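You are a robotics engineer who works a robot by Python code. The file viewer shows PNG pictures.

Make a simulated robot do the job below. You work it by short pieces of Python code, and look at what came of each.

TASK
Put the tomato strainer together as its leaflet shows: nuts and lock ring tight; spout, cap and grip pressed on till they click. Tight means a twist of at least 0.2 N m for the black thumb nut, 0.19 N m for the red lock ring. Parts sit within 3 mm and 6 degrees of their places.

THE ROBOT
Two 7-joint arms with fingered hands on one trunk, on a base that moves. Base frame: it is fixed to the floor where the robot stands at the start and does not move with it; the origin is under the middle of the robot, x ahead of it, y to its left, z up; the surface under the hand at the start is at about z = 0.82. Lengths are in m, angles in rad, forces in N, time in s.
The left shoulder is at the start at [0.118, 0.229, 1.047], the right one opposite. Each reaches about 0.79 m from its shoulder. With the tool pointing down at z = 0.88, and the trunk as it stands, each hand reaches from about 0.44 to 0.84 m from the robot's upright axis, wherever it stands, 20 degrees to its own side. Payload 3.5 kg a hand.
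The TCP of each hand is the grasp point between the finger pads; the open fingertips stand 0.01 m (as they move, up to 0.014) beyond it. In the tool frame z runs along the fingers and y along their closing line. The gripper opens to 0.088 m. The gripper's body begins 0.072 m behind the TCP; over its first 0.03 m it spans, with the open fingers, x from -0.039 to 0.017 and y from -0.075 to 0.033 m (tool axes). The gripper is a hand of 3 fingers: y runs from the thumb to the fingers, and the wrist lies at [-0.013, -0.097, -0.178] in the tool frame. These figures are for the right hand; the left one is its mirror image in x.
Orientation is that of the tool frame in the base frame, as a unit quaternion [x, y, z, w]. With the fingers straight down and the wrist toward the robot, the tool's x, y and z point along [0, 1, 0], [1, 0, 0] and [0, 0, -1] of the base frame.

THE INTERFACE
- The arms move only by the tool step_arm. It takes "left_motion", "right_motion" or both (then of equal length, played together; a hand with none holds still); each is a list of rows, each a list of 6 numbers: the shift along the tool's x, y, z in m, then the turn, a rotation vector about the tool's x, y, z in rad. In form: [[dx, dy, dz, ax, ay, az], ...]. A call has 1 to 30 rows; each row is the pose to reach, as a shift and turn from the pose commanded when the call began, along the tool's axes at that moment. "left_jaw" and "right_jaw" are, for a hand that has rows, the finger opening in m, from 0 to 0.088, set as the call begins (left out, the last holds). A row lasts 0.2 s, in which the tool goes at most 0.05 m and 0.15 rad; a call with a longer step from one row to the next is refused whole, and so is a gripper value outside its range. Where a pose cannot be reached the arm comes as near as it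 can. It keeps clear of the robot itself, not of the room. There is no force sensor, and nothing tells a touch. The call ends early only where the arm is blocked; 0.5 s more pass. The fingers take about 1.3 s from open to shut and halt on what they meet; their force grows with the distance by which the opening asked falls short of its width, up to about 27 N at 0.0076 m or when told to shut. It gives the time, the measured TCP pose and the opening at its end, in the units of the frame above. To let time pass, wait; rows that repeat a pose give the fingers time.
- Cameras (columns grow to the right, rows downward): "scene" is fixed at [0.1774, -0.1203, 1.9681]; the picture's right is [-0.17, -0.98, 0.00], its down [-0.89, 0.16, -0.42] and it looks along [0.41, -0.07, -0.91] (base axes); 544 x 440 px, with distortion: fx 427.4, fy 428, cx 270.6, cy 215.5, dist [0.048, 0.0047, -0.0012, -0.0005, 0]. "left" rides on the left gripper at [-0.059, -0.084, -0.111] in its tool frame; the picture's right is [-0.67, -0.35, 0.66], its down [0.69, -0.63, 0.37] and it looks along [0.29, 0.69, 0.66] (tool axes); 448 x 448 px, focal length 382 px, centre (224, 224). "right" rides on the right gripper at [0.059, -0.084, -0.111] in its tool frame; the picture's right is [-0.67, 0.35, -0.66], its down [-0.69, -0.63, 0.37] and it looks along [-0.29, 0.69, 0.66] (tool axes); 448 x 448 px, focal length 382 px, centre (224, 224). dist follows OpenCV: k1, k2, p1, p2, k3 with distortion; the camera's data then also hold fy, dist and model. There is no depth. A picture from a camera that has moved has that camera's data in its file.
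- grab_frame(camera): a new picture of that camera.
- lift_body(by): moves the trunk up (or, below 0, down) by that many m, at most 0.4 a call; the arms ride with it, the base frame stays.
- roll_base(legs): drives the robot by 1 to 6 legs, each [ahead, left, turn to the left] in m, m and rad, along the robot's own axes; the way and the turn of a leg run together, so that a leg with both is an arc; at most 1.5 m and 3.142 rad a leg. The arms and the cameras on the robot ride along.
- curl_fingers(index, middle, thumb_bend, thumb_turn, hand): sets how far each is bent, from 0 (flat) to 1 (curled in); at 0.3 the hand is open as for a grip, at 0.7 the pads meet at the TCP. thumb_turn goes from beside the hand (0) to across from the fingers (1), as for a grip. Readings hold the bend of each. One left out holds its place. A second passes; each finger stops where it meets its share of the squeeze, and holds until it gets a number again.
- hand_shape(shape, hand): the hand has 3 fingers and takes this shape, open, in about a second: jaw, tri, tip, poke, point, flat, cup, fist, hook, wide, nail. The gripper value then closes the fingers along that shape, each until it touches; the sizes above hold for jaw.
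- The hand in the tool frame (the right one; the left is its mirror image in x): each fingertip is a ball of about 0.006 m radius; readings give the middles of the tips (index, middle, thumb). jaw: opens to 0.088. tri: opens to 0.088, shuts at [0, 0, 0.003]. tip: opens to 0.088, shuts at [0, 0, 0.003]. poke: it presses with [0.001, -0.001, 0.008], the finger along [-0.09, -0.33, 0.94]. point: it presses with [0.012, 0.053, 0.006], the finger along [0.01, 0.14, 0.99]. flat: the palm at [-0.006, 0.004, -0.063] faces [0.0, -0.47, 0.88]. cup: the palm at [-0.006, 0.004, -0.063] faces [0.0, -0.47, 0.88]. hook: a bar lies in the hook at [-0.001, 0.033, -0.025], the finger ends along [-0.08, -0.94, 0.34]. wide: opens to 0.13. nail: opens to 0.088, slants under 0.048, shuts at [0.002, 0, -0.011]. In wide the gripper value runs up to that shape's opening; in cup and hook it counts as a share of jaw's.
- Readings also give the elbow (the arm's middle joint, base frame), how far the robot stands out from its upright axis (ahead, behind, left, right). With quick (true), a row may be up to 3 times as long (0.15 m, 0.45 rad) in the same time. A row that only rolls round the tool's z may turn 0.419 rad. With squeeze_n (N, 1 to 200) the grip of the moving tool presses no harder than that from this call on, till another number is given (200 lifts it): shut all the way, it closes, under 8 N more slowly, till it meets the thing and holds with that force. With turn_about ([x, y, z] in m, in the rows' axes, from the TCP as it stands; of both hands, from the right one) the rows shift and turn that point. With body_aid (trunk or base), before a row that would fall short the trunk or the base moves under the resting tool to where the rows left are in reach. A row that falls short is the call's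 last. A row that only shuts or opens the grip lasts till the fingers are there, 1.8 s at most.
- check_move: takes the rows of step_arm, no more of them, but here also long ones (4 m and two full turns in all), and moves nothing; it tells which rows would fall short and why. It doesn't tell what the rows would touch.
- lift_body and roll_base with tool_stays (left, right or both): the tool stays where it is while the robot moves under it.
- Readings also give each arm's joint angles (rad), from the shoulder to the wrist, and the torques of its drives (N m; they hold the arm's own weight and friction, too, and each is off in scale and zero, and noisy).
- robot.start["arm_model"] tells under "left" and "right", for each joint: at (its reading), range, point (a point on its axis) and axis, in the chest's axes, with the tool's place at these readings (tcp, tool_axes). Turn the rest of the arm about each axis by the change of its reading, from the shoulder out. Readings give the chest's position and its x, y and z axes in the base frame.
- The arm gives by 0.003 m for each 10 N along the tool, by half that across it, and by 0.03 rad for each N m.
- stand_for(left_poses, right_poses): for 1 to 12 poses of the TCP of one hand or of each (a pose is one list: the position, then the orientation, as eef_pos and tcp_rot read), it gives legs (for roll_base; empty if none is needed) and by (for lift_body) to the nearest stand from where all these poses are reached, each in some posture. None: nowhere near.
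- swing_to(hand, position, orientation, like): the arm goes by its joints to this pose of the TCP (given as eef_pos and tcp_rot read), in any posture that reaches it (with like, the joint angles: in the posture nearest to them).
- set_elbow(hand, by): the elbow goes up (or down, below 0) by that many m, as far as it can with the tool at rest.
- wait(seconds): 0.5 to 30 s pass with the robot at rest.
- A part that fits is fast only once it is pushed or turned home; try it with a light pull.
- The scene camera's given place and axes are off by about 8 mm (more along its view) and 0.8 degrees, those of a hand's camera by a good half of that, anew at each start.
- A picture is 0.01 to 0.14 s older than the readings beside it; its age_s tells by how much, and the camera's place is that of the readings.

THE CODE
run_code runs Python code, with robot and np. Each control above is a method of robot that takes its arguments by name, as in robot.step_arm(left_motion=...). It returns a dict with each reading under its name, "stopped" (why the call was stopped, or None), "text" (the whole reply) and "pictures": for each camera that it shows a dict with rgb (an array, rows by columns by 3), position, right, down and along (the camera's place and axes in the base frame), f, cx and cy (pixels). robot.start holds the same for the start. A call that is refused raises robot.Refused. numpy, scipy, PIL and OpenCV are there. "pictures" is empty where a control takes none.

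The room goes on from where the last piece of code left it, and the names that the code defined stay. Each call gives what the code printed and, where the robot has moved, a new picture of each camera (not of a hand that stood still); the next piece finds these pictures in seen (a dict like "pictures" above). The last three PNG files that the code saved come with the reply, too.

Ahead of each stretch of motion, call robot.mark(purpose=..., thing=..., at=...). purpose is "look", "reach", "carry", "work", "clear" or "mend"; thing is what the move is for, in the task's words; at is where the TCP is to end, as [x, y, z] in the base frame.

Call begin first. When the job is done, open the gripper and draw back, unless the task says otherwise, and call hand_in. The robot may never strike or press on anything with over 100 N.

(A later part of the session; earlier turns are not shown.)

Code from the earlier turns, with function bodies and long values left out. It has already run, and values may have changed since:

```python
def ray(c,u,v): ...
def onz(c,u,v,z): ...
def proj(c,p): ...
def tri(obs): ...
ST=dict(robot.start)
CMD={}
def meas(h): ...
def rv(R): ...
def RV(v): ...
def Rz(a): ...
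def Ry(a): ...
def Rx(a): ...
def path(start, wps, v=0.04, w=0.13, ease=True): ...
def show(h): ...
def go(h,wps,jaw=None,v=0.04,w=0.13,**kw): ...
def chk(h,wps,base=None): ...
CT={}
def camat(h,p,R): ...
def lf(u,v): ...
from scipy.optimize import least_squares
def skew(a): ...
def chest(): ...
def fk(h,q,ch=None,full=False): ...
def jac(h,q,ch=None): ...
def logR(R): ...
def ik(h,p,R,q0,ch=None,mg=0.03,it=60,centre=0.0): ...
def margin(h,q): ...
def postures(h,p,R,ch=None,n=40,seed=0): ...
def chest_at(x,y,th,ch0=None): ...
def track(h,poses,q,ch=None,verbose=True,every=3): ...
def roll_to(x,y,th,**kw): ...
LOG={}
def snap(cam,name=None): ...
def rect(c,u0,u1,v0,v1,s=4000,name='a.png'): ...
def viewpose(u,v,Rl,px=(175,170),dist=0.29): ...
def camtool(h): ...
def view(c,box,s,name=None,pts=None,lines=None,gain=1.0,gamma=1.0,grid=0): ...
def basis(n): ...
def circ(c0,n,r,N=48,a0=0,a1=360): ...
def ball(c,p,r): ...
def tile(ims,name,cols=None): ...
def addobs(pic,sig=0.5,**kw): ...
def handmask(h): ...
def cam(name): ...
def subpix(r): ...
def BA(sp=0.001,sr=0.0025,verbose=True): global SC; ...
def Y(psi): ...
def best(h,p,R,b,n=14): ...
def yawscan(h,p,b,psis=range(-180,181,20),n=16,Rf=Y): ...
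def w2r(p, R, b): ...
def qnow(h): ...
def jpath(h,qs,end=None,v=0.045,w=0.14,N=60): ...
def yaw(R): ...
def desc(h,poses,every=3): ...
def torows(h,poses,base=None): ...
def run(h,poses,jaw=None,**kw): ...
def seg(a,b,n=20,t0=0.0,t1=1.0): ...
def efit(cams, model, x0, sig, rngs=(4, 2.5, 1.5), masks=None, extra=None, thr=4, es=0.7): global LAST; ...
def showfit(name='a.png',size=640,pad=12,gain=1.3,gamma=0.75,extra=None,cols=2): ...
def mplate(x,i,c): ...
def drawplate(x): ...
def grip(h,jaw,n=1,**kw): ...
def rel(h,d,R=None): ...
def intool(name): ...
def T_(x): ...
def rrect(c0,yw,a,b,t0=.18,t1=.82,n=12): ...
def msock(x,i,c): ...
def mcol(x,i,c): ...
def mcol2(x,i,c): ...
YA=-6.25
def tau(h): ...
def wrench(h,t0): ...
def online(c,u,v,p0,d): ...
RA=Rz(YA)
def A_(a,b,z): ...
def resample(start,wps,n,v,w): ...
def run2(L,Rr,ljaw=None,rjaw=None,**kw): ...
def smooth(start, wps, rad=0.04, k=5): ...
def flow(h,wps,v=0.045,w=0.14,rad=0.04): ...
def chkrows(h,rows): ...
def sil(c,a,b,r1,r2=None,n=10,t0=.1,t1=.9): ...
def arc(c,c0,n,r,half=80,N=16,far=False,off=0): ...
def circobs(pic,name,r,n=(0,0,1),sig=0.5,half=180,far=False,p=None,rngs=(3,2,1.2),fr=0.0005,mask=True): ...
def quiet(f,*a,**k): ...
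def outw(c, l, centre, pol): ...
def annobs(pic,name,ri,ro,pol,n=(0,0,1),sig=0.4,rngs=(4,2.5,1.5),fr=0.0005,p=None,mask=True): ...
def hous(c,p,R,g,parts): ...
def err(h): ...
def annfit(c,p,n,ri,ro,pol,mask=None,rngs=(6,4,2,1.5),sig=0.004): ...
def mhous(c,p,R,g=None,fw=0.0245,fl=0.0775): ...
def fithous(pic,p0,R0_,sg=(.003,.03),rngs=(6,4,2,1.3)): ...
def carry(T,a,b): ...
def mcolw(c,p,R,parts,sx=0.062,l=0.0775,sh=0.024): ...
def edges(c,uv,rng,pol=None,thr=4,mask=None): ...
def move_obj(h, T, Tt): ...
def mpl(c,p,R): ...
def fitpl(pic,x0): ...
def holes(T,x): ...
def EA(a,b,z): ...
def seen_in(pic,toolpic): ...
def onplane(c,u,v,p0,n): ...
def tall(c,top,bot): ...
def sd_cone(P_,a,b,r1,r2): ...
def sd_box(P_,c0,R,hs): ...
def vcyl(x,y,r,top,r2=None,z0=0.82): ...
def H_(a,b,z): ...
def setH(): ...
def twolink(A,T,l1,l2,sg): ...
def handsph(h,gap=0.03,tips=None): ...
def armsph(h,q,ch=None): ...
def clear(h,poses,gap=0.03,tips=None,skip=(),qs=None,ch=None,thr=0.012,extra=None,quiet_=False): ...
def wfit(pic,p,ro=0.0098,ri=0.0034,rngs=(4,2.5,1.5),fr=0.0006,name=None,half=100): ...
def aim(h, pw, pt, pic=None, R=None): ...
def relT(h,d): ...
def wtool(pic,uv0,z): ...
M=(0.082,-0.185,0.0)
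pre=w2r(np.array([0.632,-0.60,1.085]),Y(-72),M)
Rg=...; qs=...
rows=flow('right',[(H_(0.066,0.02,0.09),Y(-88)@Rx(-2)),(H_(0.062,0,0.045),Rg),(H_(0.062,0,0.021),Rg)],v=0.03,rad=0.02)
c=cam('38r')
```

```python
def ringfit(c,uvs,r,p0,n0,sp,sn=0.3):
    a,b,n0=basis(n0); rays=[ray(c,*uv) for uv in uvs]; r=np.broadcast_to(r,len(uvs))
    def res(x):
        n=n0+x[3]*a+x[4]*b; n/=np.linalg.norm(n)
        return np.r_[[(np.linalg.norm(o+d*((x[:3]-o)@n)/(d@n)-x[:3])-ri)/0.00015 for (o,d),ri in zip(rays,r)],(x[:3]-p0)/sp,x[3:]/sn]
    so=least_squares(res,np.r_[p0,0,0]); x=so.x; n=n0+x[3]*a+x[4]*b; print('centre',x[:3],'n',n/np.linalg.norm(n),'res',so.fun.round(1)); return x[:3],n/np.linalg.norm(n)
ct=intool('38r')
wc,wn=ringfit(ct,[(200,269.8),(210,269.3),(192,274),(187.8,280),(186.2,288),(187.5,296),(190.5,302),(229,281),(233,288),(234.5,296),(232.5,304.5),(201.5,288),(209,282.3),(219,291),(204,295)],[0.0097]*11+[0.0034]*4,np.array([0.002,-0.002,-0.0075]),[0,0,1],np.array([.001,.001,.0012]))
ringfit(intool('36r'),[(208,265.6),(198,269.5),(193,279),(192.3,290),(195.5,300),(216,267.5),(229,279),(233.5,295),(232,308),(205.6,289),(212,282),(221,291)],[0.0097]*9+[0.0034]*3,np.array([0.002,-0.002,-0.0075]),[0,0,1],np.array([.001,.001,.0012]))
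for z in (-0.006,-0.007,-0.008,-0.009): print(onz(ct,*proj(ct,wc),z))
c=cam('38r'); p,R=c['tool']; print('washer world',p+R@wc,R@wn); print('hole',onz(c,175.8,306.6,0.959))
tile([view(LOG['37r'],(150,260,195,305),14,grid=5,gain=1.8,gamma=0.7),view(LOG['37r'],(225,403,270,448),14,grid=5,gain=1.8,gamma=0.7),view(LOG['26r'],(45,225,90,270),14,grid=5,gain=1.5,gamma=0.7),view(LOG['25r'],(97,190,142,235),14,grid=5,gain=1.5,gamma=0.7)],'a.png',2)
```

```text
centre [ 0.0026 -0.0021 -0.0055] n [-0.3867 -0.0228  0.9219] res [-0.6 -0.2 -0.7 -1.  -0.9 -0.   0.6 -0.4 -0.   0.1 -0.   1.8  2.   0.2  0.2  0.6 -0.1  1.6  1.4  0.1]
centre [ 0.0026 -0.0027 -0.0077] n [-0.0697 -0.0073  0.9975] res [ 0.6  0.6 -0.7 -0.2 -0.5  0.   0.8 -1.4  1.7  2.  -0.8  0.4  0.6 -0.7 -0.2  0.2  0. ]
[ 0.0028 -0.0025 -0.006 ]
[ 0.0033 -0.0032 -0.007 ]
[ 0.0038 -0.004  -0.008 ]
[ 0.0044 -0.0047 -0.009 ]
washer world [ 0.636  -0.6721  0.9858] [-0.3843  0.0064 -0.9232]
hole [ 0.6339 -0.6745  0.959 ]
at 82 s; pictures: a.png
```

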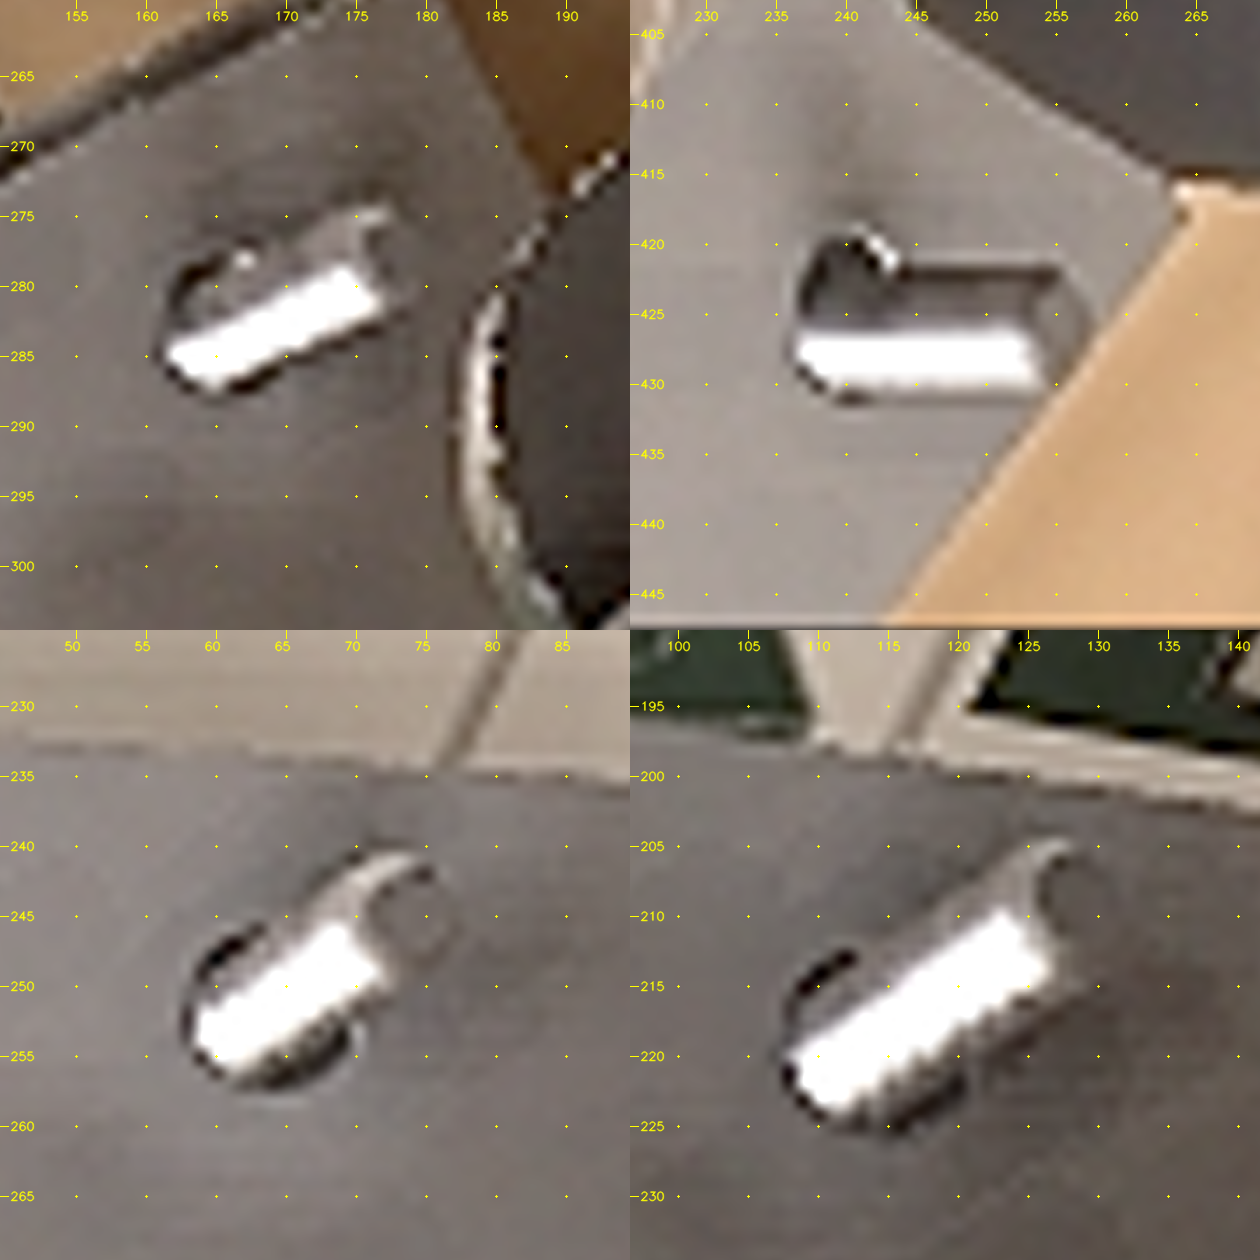

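```python
print(tri([(cam('25r'),128.3,209),(cam('26r'),73.9,244.8),(cam('37r'),177.4,277.3)]),tri([(cam('25r'),113.7,219),(cam('26r'),64,251.5),(cam('37r'),166.2,282.5),(cam('38r'),175.6,306.7)]))
sb=onz(cam('38r'),175.4,308,0.959); print(sb)
Rn=RV(CMD['right'][1][:,1]*np.radians(7))@CMD['right'][1]; print(Rn[:,2],Rn@wn)
wp=np.array([0.0024,-0.0024,-0.0051])
tg=aim('right',sb+[-0.0003,0,0.0155+0.0025],wp,R=Rn); clear('right',[tg,(tg[0]-[0,0,0.013],Rn)],tips=ST['right_fingertips'],thr=0.02)
go('right',[tg],v=0.006,w=0.07); snap('right','39r')
c=cam('39r'); view(c,(160,245,250,335),11,'a.png',grid=10,gain=2.2,gamma=0.7,lines=[proj(c,circ(sb+[0,0,z],[0,0,1],0.003)) for z in (0,0.0155)]);
```

```text
(array([ 0.6345, -0.6766,  0.9714]), [0.000620512269559831, 0.0004849017964513403, 0.0005903600953835688]) (array([ 0.634 , -0.6753,  0.9577]), [0.0002089019976571614, 0.0006564964278153801, 0.0008780746011457999, 0.0005950180766906472])
[ 0.6337 -0.6739  0.959 ]
[ 0.1206 -0.0389 -0.9919] [-0.2717 -0.0013 -0.9624]
clear: [(-1.0, 'inlet', 1, 'palm'), (2.9, 'plate', 1, 'indextip'), (19.3, 'collar', 1, 'thumb'), (19.8, 'barrel', 1, 'middle')]
right t 82.5 pos [ 0.632  -0.6762  0.9729] err [0.1543 1.1396 1.4792] rot err [0.0493 0.2004 0.1546] gap 0.0123 
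   q [2.32, 1.627, -1.936, 1.681, -2.595, 2.138, -1.843] tau [6.69, -2.46, 4.64, -1.34, -0.47, -0.29, -0.01]
at 82 s; pictures: scene, right, a.png
```

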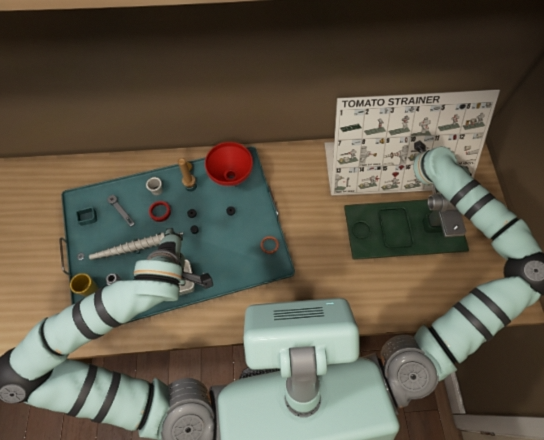

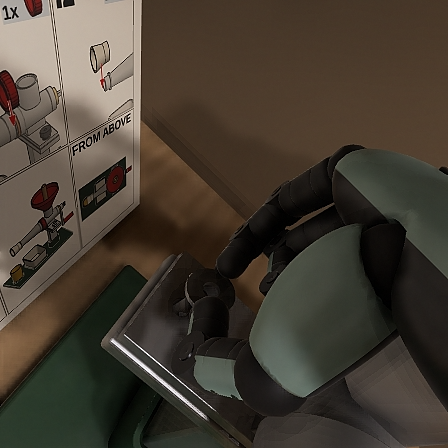

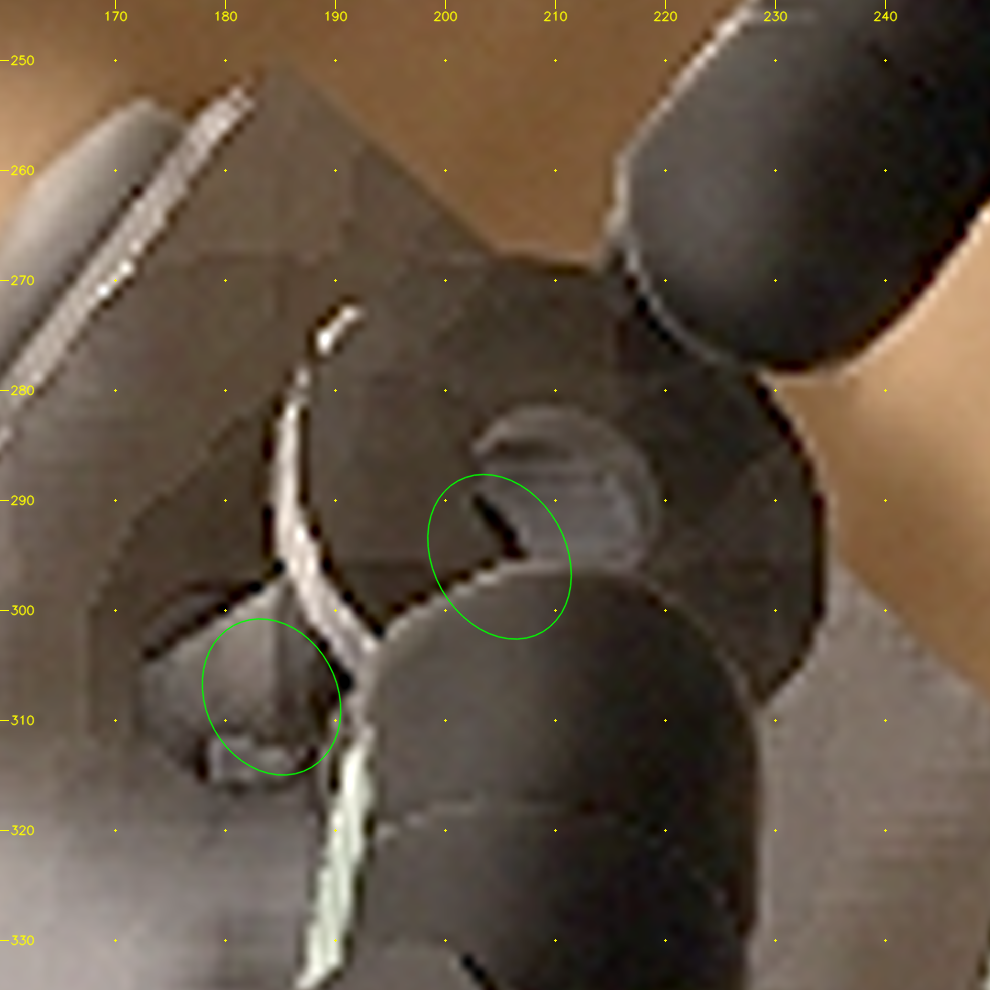

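```python
go('right',[rel('right',[0,0,-0.005])],v=0.003); snap('right','40r')
c=cam('40r'); view(c,(160,245,250,335),11,'a.png',grid=10,gain=2.2,gamma=0.7);
```

```text
right t 83.3 pos [ 0.6312 -0.6769  0.9677] err [-0.6457  0.4396  1.2792] rot err [0.0424 0.2025 0.2689] gap 0.0082 
   q [2.306, 1.628, -1.934, 1.688, -2.592, 2.126, -1.826] tau [7.3, -2.54, 4.41, -0.9, -0.16, -0.07, -0.07]
at 84 s; pictures: scene, right, a.png
```

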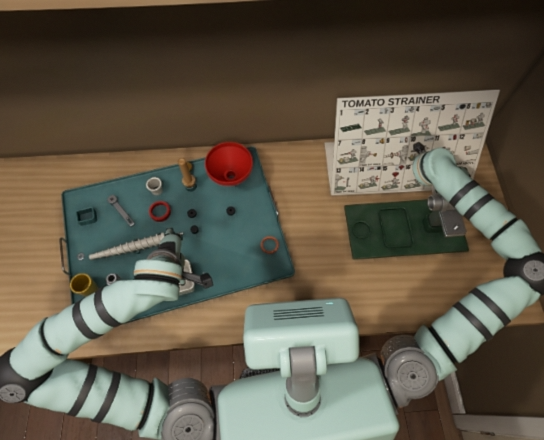

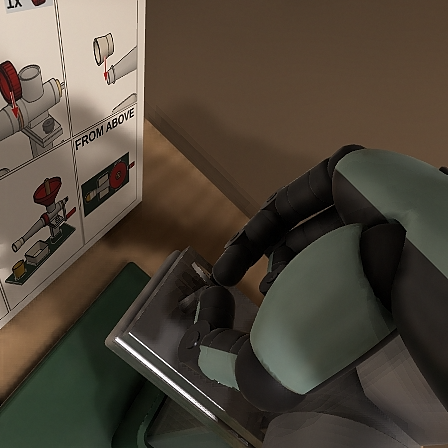

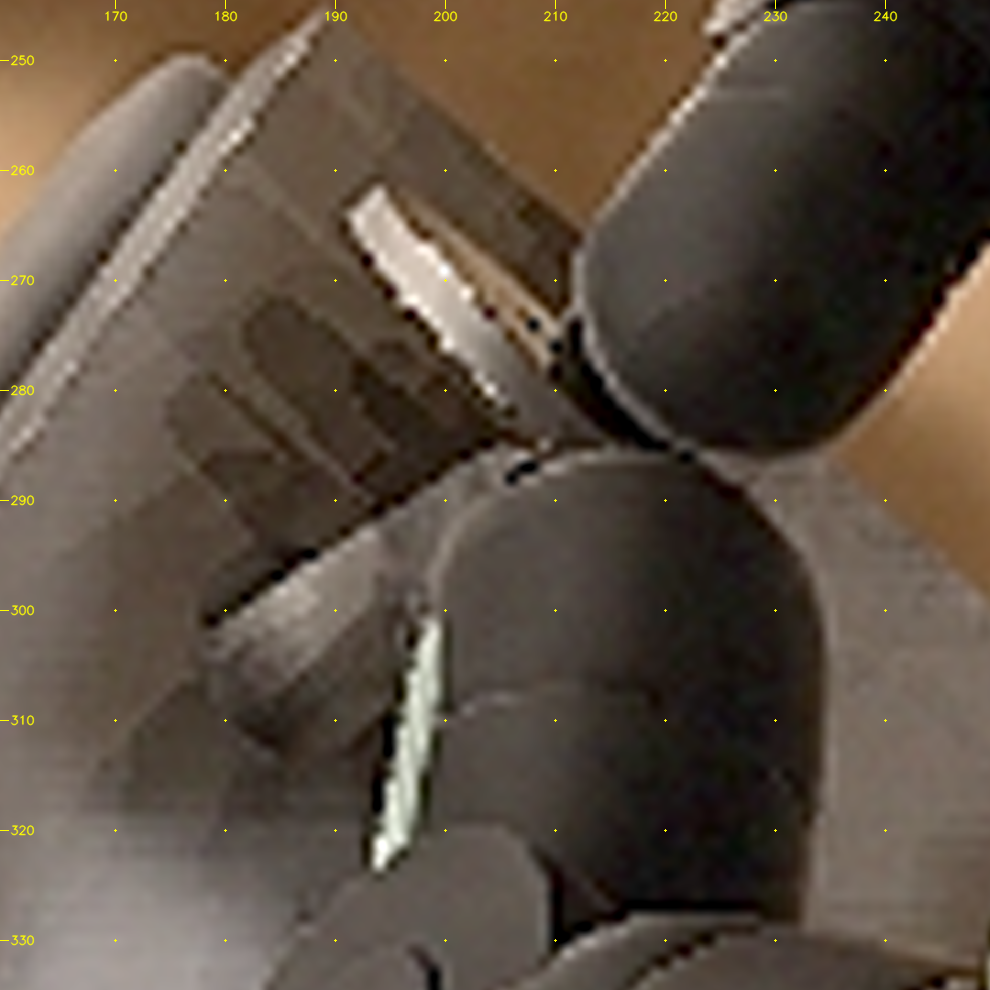

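```python
snap('right','41r'); c=cam('41r'); ct=intool('41r'); print(ST['t'],c['tips'],ST['right_finger_gap'],ST['right_bend']); p,R=c['tool']
sb2=onz(c,185.5,305,0.958); print(sb2,'stud top in tool',R.T@(sb2+[0,0,0.014]-p), 'stud base',R.T@(sb2-p))
view(c,(170,250,250,325),14,'a.png',grid=5,gain=3,gamma=0.8)
view(c,(170,250,250,325),14,'b.png',grid=5,gain=3,gamma=0.8,lines=[proj(c,circ(sb2+[0,0,z],[0,0,1],0.003)) for z in (0,0.014)]+[(ball(ct,t,0.006),1) for t in c['tips'][[0,2]]]);
```

```text
83.3 [[ 0.0031  0.0056 -0.012 ]
 [-0.0073 -0.0019 -0.0482]
 [ 0.0022 -0.0119 -0.0128]] 0.0082 [0.75, 1.0, 0.5, 1.0]
[ 0.6344 -0.6733  0.958 ] stud top in tool [ 0.0036 -0.0036 -0.004 ] stud base [ 0.002  -0.0041  0.0099]
at 84 s; pictures: a.png, b.png
```

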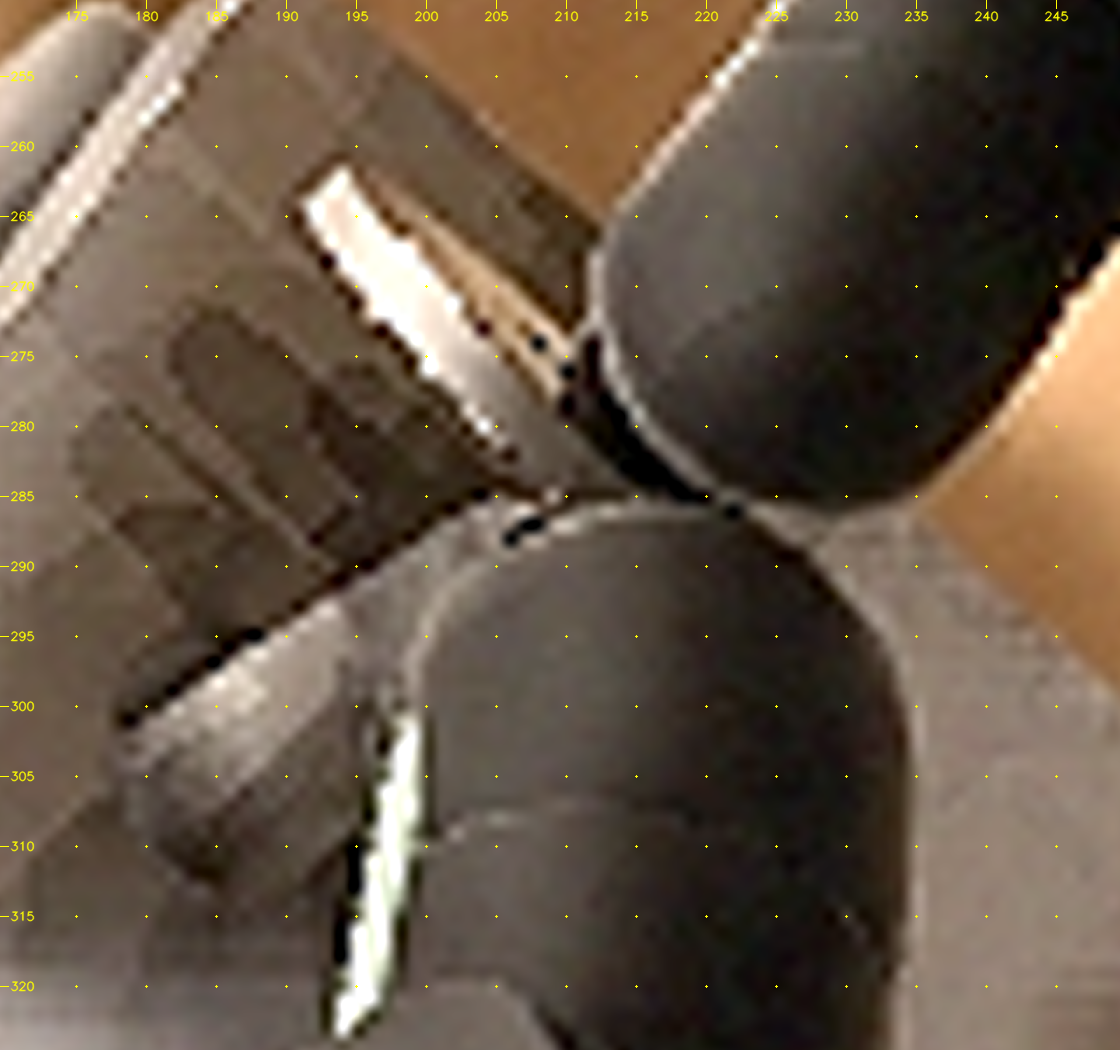

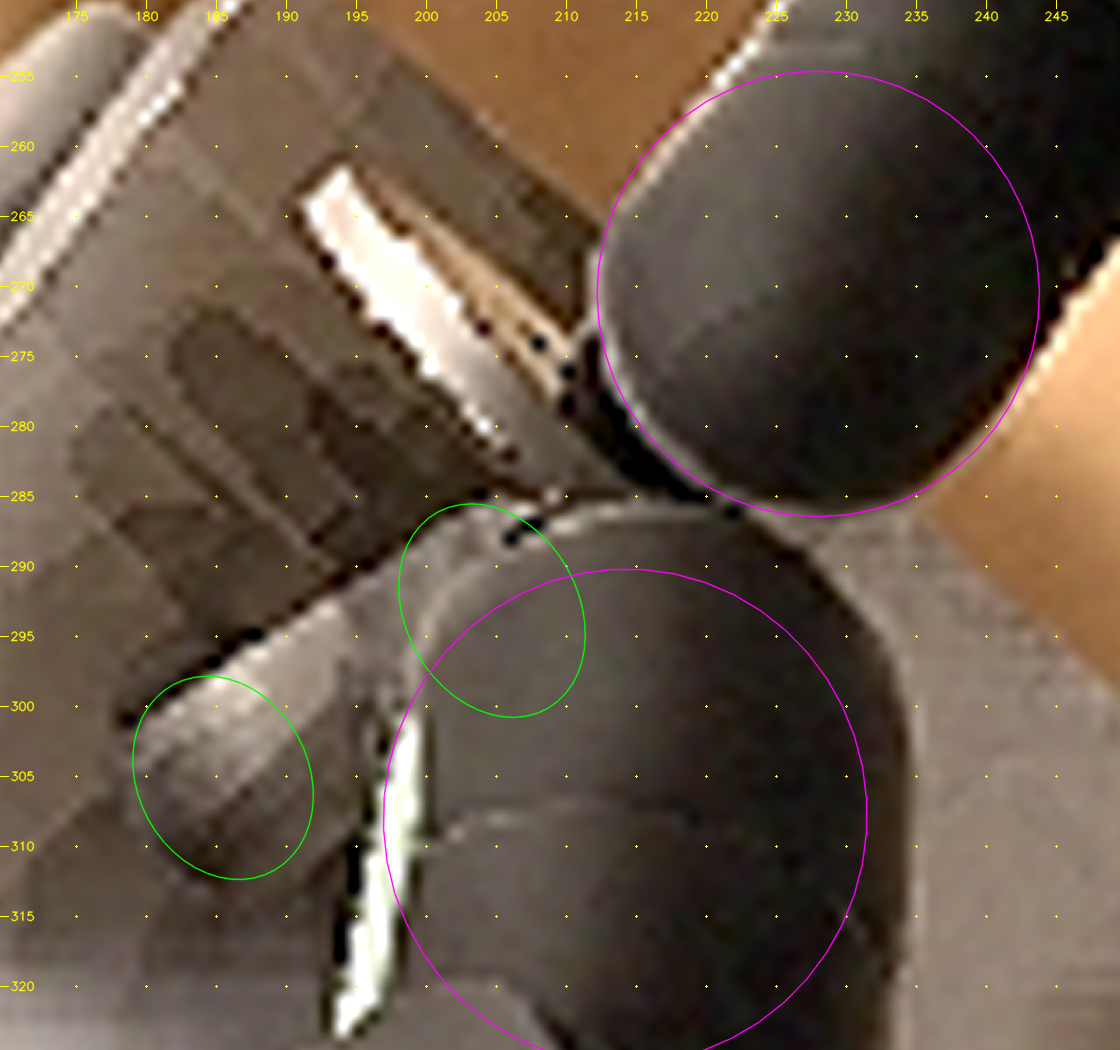

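```python
def campose(h,C,T,px,roll):
    t,Rc=CT[h]; d=np.array(T)-np.array(C); d/=np.linalg.norm(d); dt=Rc@np.array([(px[0]-224)/381.7,(px[1]-224)/381.7,1]); dt/=np.linalg.norm(dt)
    a1,b1,_=basis(d); a2,b2,_=basis(dt); R=RV(d*np.radians(roll))@np.c_[a1,b1,d]@np.c_[a2,b2,dt].T
    return np.array(C)-R@t,R
def other_clear(h,pose,q,gap=0.03,ch=None,oq=None,opose=None):
    o='left' if h=='right' else 'right'; N,Pt,r=handsph(h,gap); n2,p2,r2=armsph(h,q,ch); A=np.vstack([Pt@pose[1].T+pose[0],p2]); ra=np.r_[r,r2]; N=N+n2
    No,Po,ro=handsph(o,max(ST[o+'_finger_gap'],0.02)); n3,p3,r3=armsph(o,qnow(o) if oq is None else oq,ch); po,Ro=opose or meas(o); B_=np.vstack([Po@Ro.T+po,p3]); rb=np.r_[ro,r3]; No=No+n3
    D=np.linalg.norm(A[:,None]-B_[None],axis=2)-ra[:,None]-rb[None]; i,j=np.unravel_index(D.argmin(),D.shape); return round(D[i,j],3),N[i],No[j]
def findview(h,C,T,px,gap=0.088,rolls=range(-180,180,20),q0=None):
    out=[]
    for ro in rolls:
        P_=campose(h,C,T,px,ro); q,e=ik(h,*P_,qnow(h) if q0 is None else q0,centre=0.2)
        if e<1e-3:
            cl=clear(h,[P_],gap,qs=[q],quiet_=True)[0]; ang=np.degrees(np.linalg.norm(rv(P_[1]@meas(h)[1].T)))
            print(ro,P_[0].round(3),'z',P_[1][:,2].round(2),'turn %.0f'%ang,q.round(2),'m%.2f'%margin(h,q).min(),cl[:2],cl[3],other_clear(h,P_,q,gap))
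stud=np.array([0.6344,-0.674,0.972])
findview('left',stud+EA(0.01,0.29,0.02),stud,(300,150))
```

```text
-80 [ 0.667 -0.522  1.046] z [ 0.6  -0.8   0.08] turn 163 [ 1.93  0.03 -1.03  0.74 -0.76  0.6   0.05] m0.43 (np.float64(64.9), 'barrel') indextip (np.float64(0.034), 'middletip', 'flange')
-60 [ 0.645 -0.519  1.046] z [ 0.51 -0.8   0.31] turn 177 [ 2.24  0.14 -1.81  0.95 -1.89 -0.6   2.18] m0.54 (np.float64(57.6), 'barrel') indextip (np.float64(0.04), 'middletip', 'flange')
-40 [ 0.625 -0.516  1.038] z [ 0.35 -0.79  0.5 ] turn 170 [ 1.73  0.07 -0.97  1.04  2.52 -0.46  2.76] m0.24 (np.float64(55.1), 'barrel') middletip (np.float64(0.057), 'middletip', 'flange')
-20 [ 0.608 -0.512  1.024] z [ 0.14 -0.77  0.62] turn 156 [ 1.6   0.01 -0.85  1.05  2.4  -0.56  2.42] m0.41 (np.float64(46.8), 'rimnear') upper (np.float64(0.066), 'thumbtip', 'wrist')
0 [ 0.598 -0.509  1.004] z [-0.11 -0.74  0.67] turn 143 [ 1.5  -0.08 -0.7   0.97  2.33 -0.74  2.05] m0.32 (np.float64(24.6), 'rimnear') upper (np.float64(0.079), 'thumbtip', 'wrist')
20 [ 0.594 -0.507  0.983] z [-0.35 -0.7   0.62] turn 131 [ 1.48 -0.17 -0.55  0.81  2.32 -0.95  1.64] m0.23 (np.float64(22.4), 'rimnear') fore (np.float64(0.096), 'indextip', 'thumb')
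40 [ 0.598 -0.506  0.961] z [-0.56 -0.66  0.5 ] turn 120 [ 1.59 -0.29 -0.22  0.47  2.23 -1.22  1.21] m0.11 (np.float64(36.7), 'handleR') fore (np.float64(0.102), 'indextip', 'thumb')
at 84 s; pictures: none, as the robot has not moved
```

```python
robot.mark(purpose='mend',thing='washer',at=CMD['right'][0].tolist())
grip('right',0.026,n=2); snap('right','42r')
view(LOG['42r'],(150,230,270,350),9,'a.png',grid=10,gain=2.4,gamma=0.75);
```

```text
right t 84.7 pos [ 0.6312 -0.6767  0.9676] err [-0.6457  0.6396  1.1792] rot err [0.0424 0.2025 0.2689] gap 0.0258 
   q [2.306, 1.628, -1.934, 1.689, -2.592, 2.126, -1.826] tau [7.05, -2.23, 4.59, -1.17, -0.54, -0.22, 0.08]
tips [[0.0013, 0.0187, -0.0115], [-0.0067, -0.0032, -0.0393], [0.0005, -0.0197, -0.0115]] bend [0.7, 0.93, 0.5, 1.0]
at 85 s; pictures: scene, right, a.png
```

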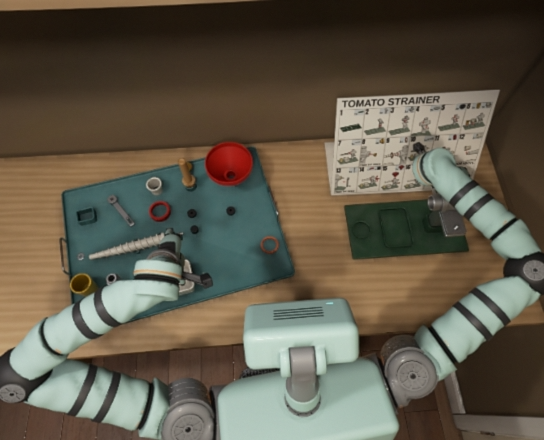

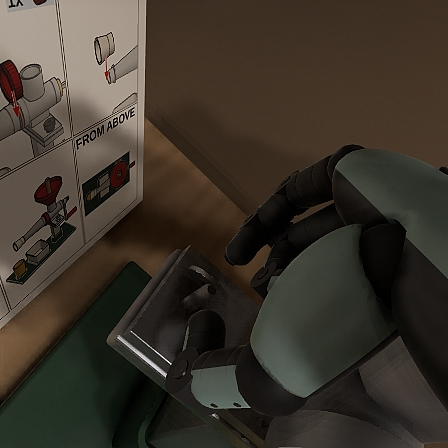

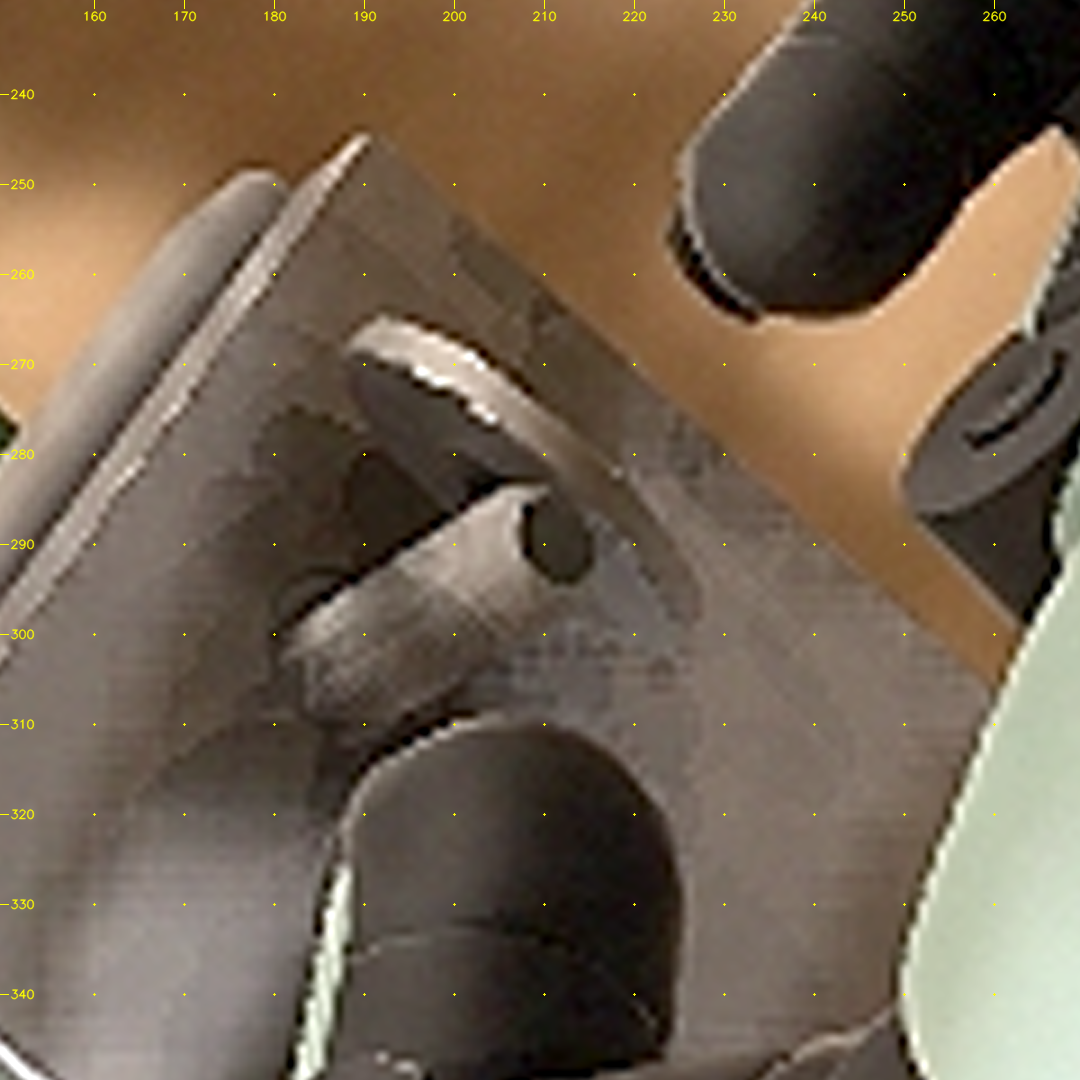

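```python
c=cam('42r'); p,R=c['tool']
def mfoot(x,i,c):
    P_=lambda a,b,z:x[:3]+Rz(x[3])@np.array([a,b,z]); top=P_(0.062+x[5],x[6],x[4])
    return [seg(P_(0.0752,-0.0245,0),P_(0.045,-0.0245,0),10,.1,.9),(seg(P_(0.0748,-0.0245,-.0004),P_(0.0748,0.0245,-.0004),12,.05,.35),'ridge'),(seg(P_(0.0748,0.0246,-.0004),P_(0.03,0.0246,-.0004),10,.08,.6),'ridge'),
      arc(c,top,[0,0,1],x[7],175,16)]+sil(c,top-[0,0,x[4]],top,0.003,n=6,t0=.15,t1=.8)
sb=onz(c,186.5,304,0.959); print(sb,online(c,211.5,289.3,sb,[0,0,1]))
xf=efit([c],mfoot,np.r_[sb-EA(0.062,0,0),YA,0.0175,0,0,0.002],[.003,.003,.003,.5,.003,.0004,.0004,.0004],rngs=(3,2,1.5),thr=2); showfit('a.png',size=1000,gain=2.2)
FO=xf[:3]; toF=lambda q:(Rz(xf[3]).T@(q-FO)*1000).round(1)
wc,wn=ringfit(c,[(190,268.5),(198,271),(205,277),(212,283),(219,291),(224,299),(188.5,270),(191,275),(196,281),(201,285),(216,299),(222,303)],0.0097,FO+EA(0.063,-0.009,0.008),EA(0,-0.85,0.5),np.array([.004,.004,.0007]))
print(toF(wc),Rz(xf[3]).T@wn,'TCP',toF(p))
```

```text
[ 0.6346 -0.673   0.959 ] (array([ 0.6346, -0.673 ,  0.9765]), np.float64(0.00027333585086833877))
fit [ 0.5743 -0.6641  0.9627 -5.9224  0.0168 -0.0004  0.0001  0.0018] 
 sd [0.0003 0.0007 0.0007 0.3979 0.0005 0.0002 0.0004 0.0001] n 59 rms 0.38
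centre [ 0.6347 -0.6772  0.9711] n [-0.1656 -0.862   0.479 ] res [ -4.2   2.   -2.    2.3  -0.6  -3.2   1.2   5.2   3.8 -10.2   0.5   3.7  -0.3   0.7   0.5   0.2   0.1]
[61.5 -6.8  8.4] [-0.0757 -0.8745  0.479 ] TCP [57.9 -6.7  4.9]
at 85 s; pictures: a.png
```

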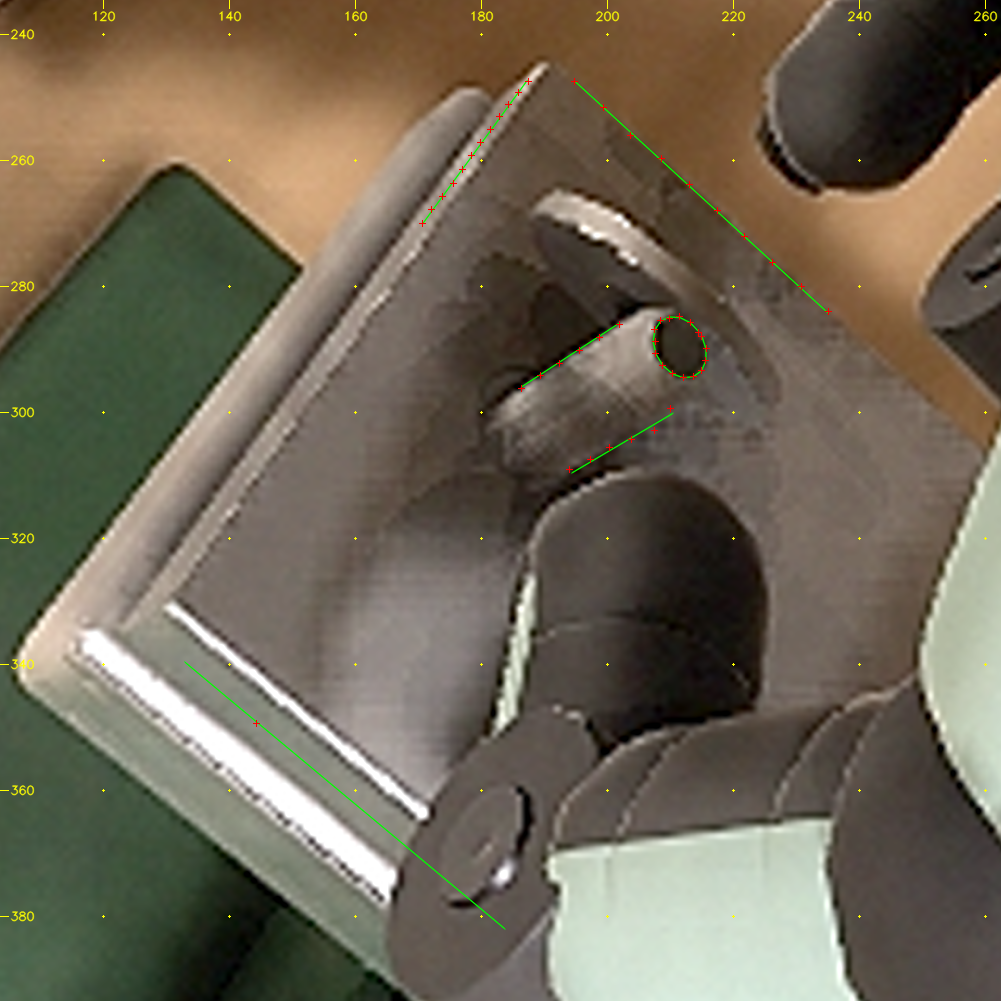

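```python
for z in (0.955,0.957,0.959):
    a_,b_,d_=onz(c,190,244.7,z),onz(c,128.7,328,z),onz(c,186.5,304,z); e_=onz(c,171,364,z); print(z,RA.T@(a_-d_)*1000,RA.T@(b_-d_)*1000,RA.T@(e_-d_)*1000)
sb=onz(c,186.5,304,0.957)
xf=efit([c],mfoot,np.r_[sb-EA(0.062,0.001,0),YA,0.0175,0,0.001,0.002],[.003,.003,.003,.5,.003,.0006,.001,.0004],rngs=(4,3,2,1.5),thr=2); showfit('a.png',size=1000,gain=2.2)
FO=xf[:3]; toF=lambda q:(Rz(xf[3]).T@(q-FO)*1000).round(1)
wc,wn=ringfit(c,[(190,268.5),(198,271),(205,277),(212,283),(219,291),(224,299),(188.5,270),(191,275),(196,281),(201,285),(222,303)],0.0097,FO+EA(0.063,-0.009,0.008),EA(0,-0.85,0.5),np.array([.004,.004,.0007]))
print(toF(wc),Rz(xf[3]).T@wn,'TCP',toF(p))
```

```text
0.955 [ 13.5154 -25.2351   0.    ] [13.4657 24.1315  0.    ] [-7.2238 24.1784  0.    ]
0.957 [ 13.3059 -24.8439   0.    ] [13.2569 23.7574  0.    ] [-7.1118 23.8036  0.    ]
0.959 [ 13.0964 -24.4527   0.    ] [13.0482 23.3833  0.    ] [-6.9998 23.4287  0.    ]
fit [ 0.573  -0.6685  0.9578 -5.8736  0.0182 -0.0007  0.0017  0.0019] 
 sd [0.0002 0.0005 0.0004 0.381  0.001  0.0003 0.0008 0.0001] n 66 rms 0.35
centre [ 0.6359 -0.6805  0.9797] n [-0.306  -0.7149 -0.6287] res [ 11.1  -8.9 -21.2 -22.9  -8.2  12.2  15.   10.5   3.7  -1.1  21.7   0.3   0.9  19.9   2.3   9.5]
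[63.8 -5.5 21.9] [-0.2313 -0.7425 -0.6287] TCP [58.8 -2.2  9.8]
at 85 s; pictures: a.png
```

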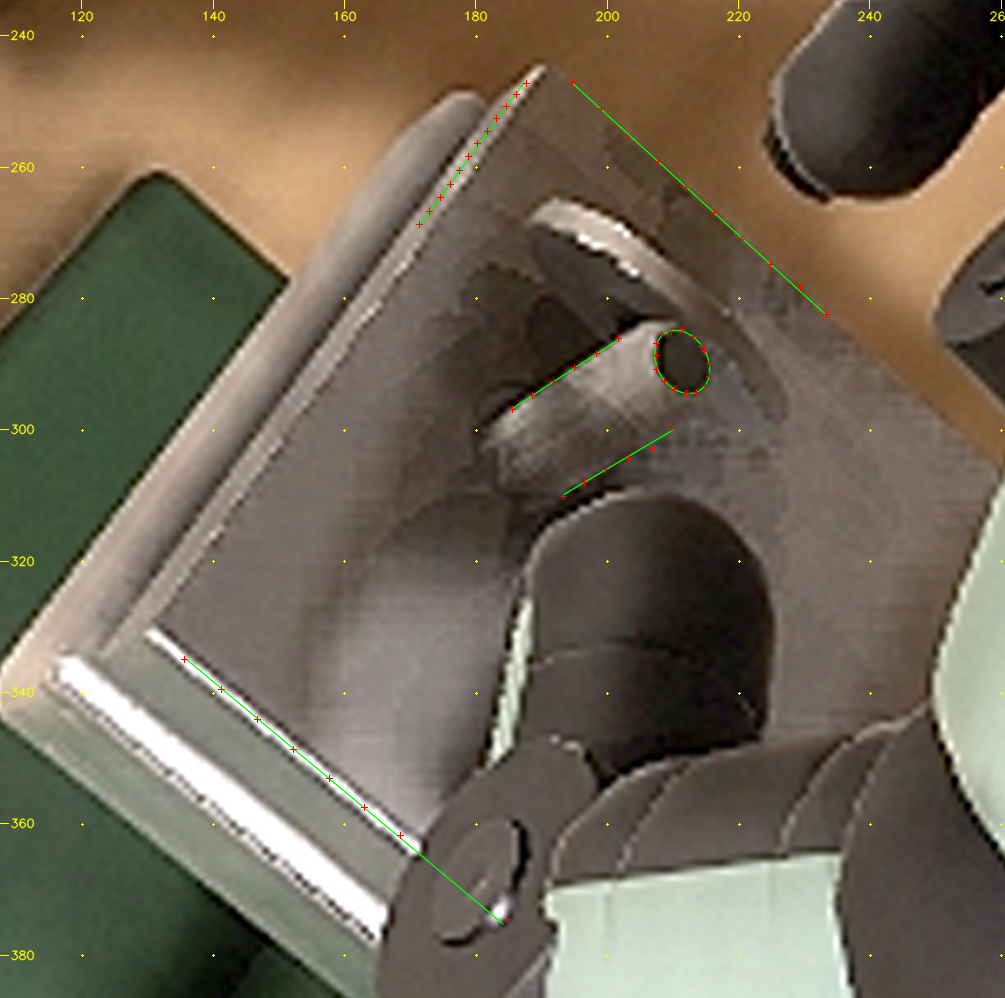

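```python
HO=np.array([0.573,-0.6685,0.9575]); setH()
OFF=CMD['right'][0]-meas('right')[0]; print(OFF)
def Ff(a,b,z): return HO+RA@np.array([a,b,z])*1e-3
Rp=RV(RA[:,1]*np.radians(3))@Y(-96); print(Rp[:,2])
it=np.array([0.001,0.0192,-0.011])
wps=[(Ff(*v)-Rp@it+OFF,Rp) for v in [(80,-20,22),(82,-10,9),(77,-9.5,8),(66,-9.8,7.5)]]
rows=path(CMD['right'],wps[:2],0.012,0.08)+path(wps[1],wps[2:],0.004,0.08,ease=False)
clear('right',rows,tips=ST['right_fingertips'],thr=0.012)
robot.mark(purpose='mend',thing='washer',at=wps[-1][0].tolist())
run('right',rows); show('right'); snap('right','43r')
view(LOG['43r'],(150,200,300,350),7,'a.png',grid=10,gain=2.4,gamma=0.75);
```

```text
[ 0.0006 -0.0006 -0.0012]
[-0.052   0.0057 -0.9986]
clear: [(0.6, 'plate', 9, 'indextip'), (6.6, 'inlet', 0, 'palm')]
right t 87.0 pos [ 0.6382 -0.6676  0.9548] err [-0.4281 -0.7953  1.9074] rot err [ 0.0472 -0.2466  0.0328] gap 0.0258 
   q [2.278, 1.478, -1.981, 1.492, -2.505, 2.227, -1.95] tau [8.17, -1.3, 4.04, -1.47, -0.4, -0.04, -0.03]
at 87 s; pictures: scene, right, a.png
```

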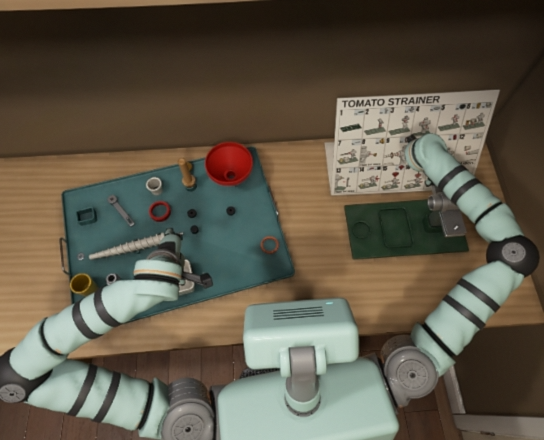

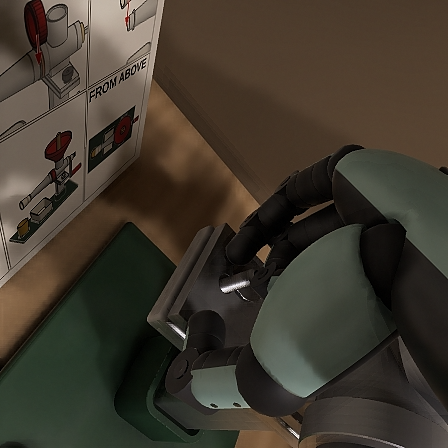

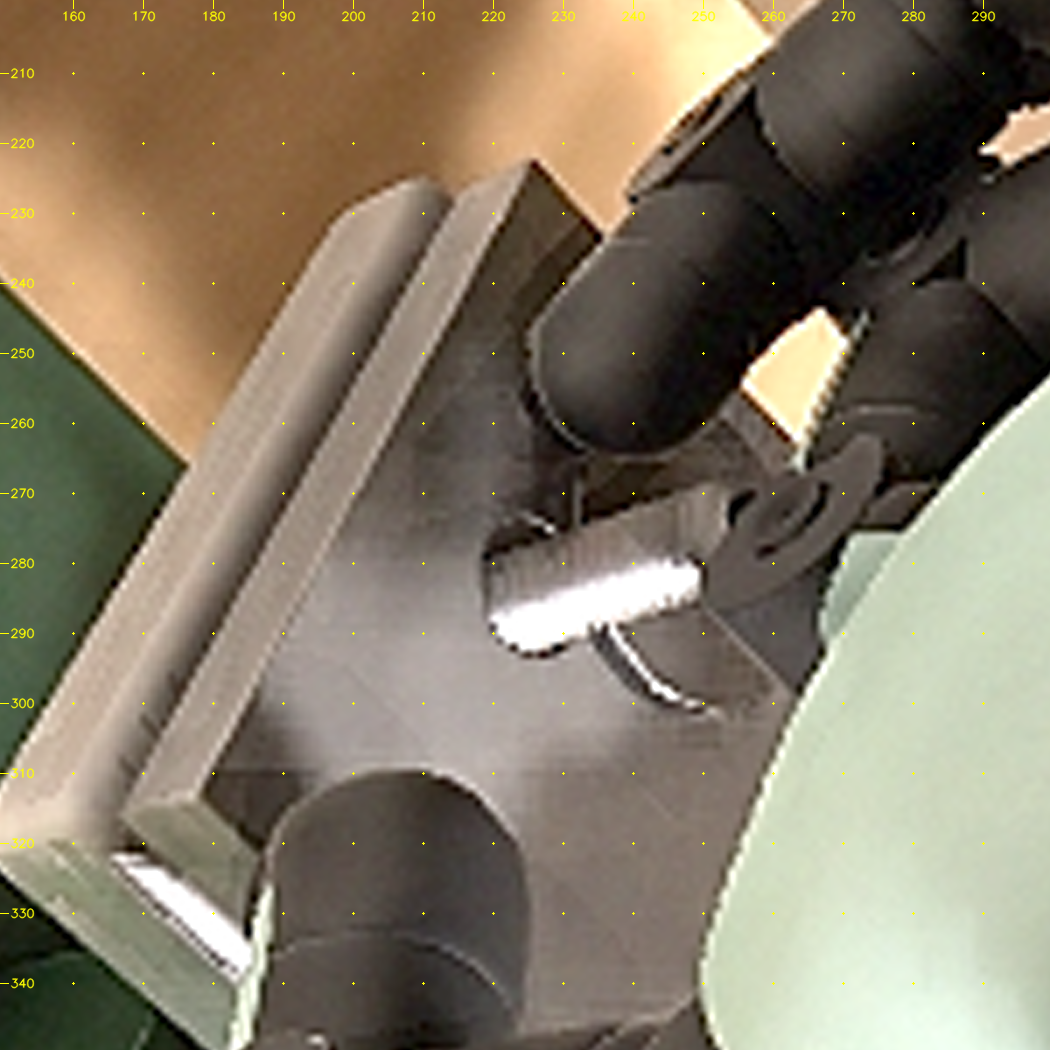

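```python
c=cam('43r'); p,R=c['tool']
for z in (0.957,0.9585,0.96):
    a_,b_,d_=onz(c,225.6,222.3,z),onz(c,178,313,z),onz(c,226,283.5,z); print(z,RA.T@(a_-d_)*1000,RA.T@(b_-d_)*1000,RA.T@(d_-HO)*1000)
z=0.9585; d_=onz(c,226,283.5,z)
wc,wn=ringfit(c,[(232.5,268),(232.7,274),(236.5,289),(240.5,295),(246,299.3),(252,301.5)],0.0097,d_+EA(-0.012,-0.008,0.002),[0,0,1],np.array([.01,.01,.0001]),sn=0.001)
print(RA.T@(wc-d_)*1000,'tips',[(RA.T@(p+R@t-d_)*1000).round(1) for t in c['tips']])
view(c,(205,235,285,315),12,'a.png',grid=10,gain=2.6,gamma=0.75,lines=[proj(c,circ(wc,wn,0.0097))]);
```

```text
0.957 [ 13.6058 -24.4934   0.    ] [12.7971 25.2945  0.    ] [60.744  -0.6226 -0.5   ]
0.9585 [ 13.4172 -24.1539   0.    ] [12.6198 24.9439  0.    ] [61.6768  0.6623  1.    ]
0.96 [ 13.2287 -23.8145   0.    ] [12.4424 24.5933  0.    ] [62.6096  1.9471  2.5   ]
centre [ 0.6255 -0.6829  0.9605] n [-0. -0.  1.] res [ 1.  -1.1  0.1  0.4 -0.5  0.4  0.4 -0.2  0.   0.   0. ]
[-7.9092 -9.2754  2.0017] tips [array([  5. , -11.4,   7.7]), array([-1.8, 10.4, 35.9]), array([ 4. , 27. ,  7.8])]
at 87 s; pictures: a.png
```

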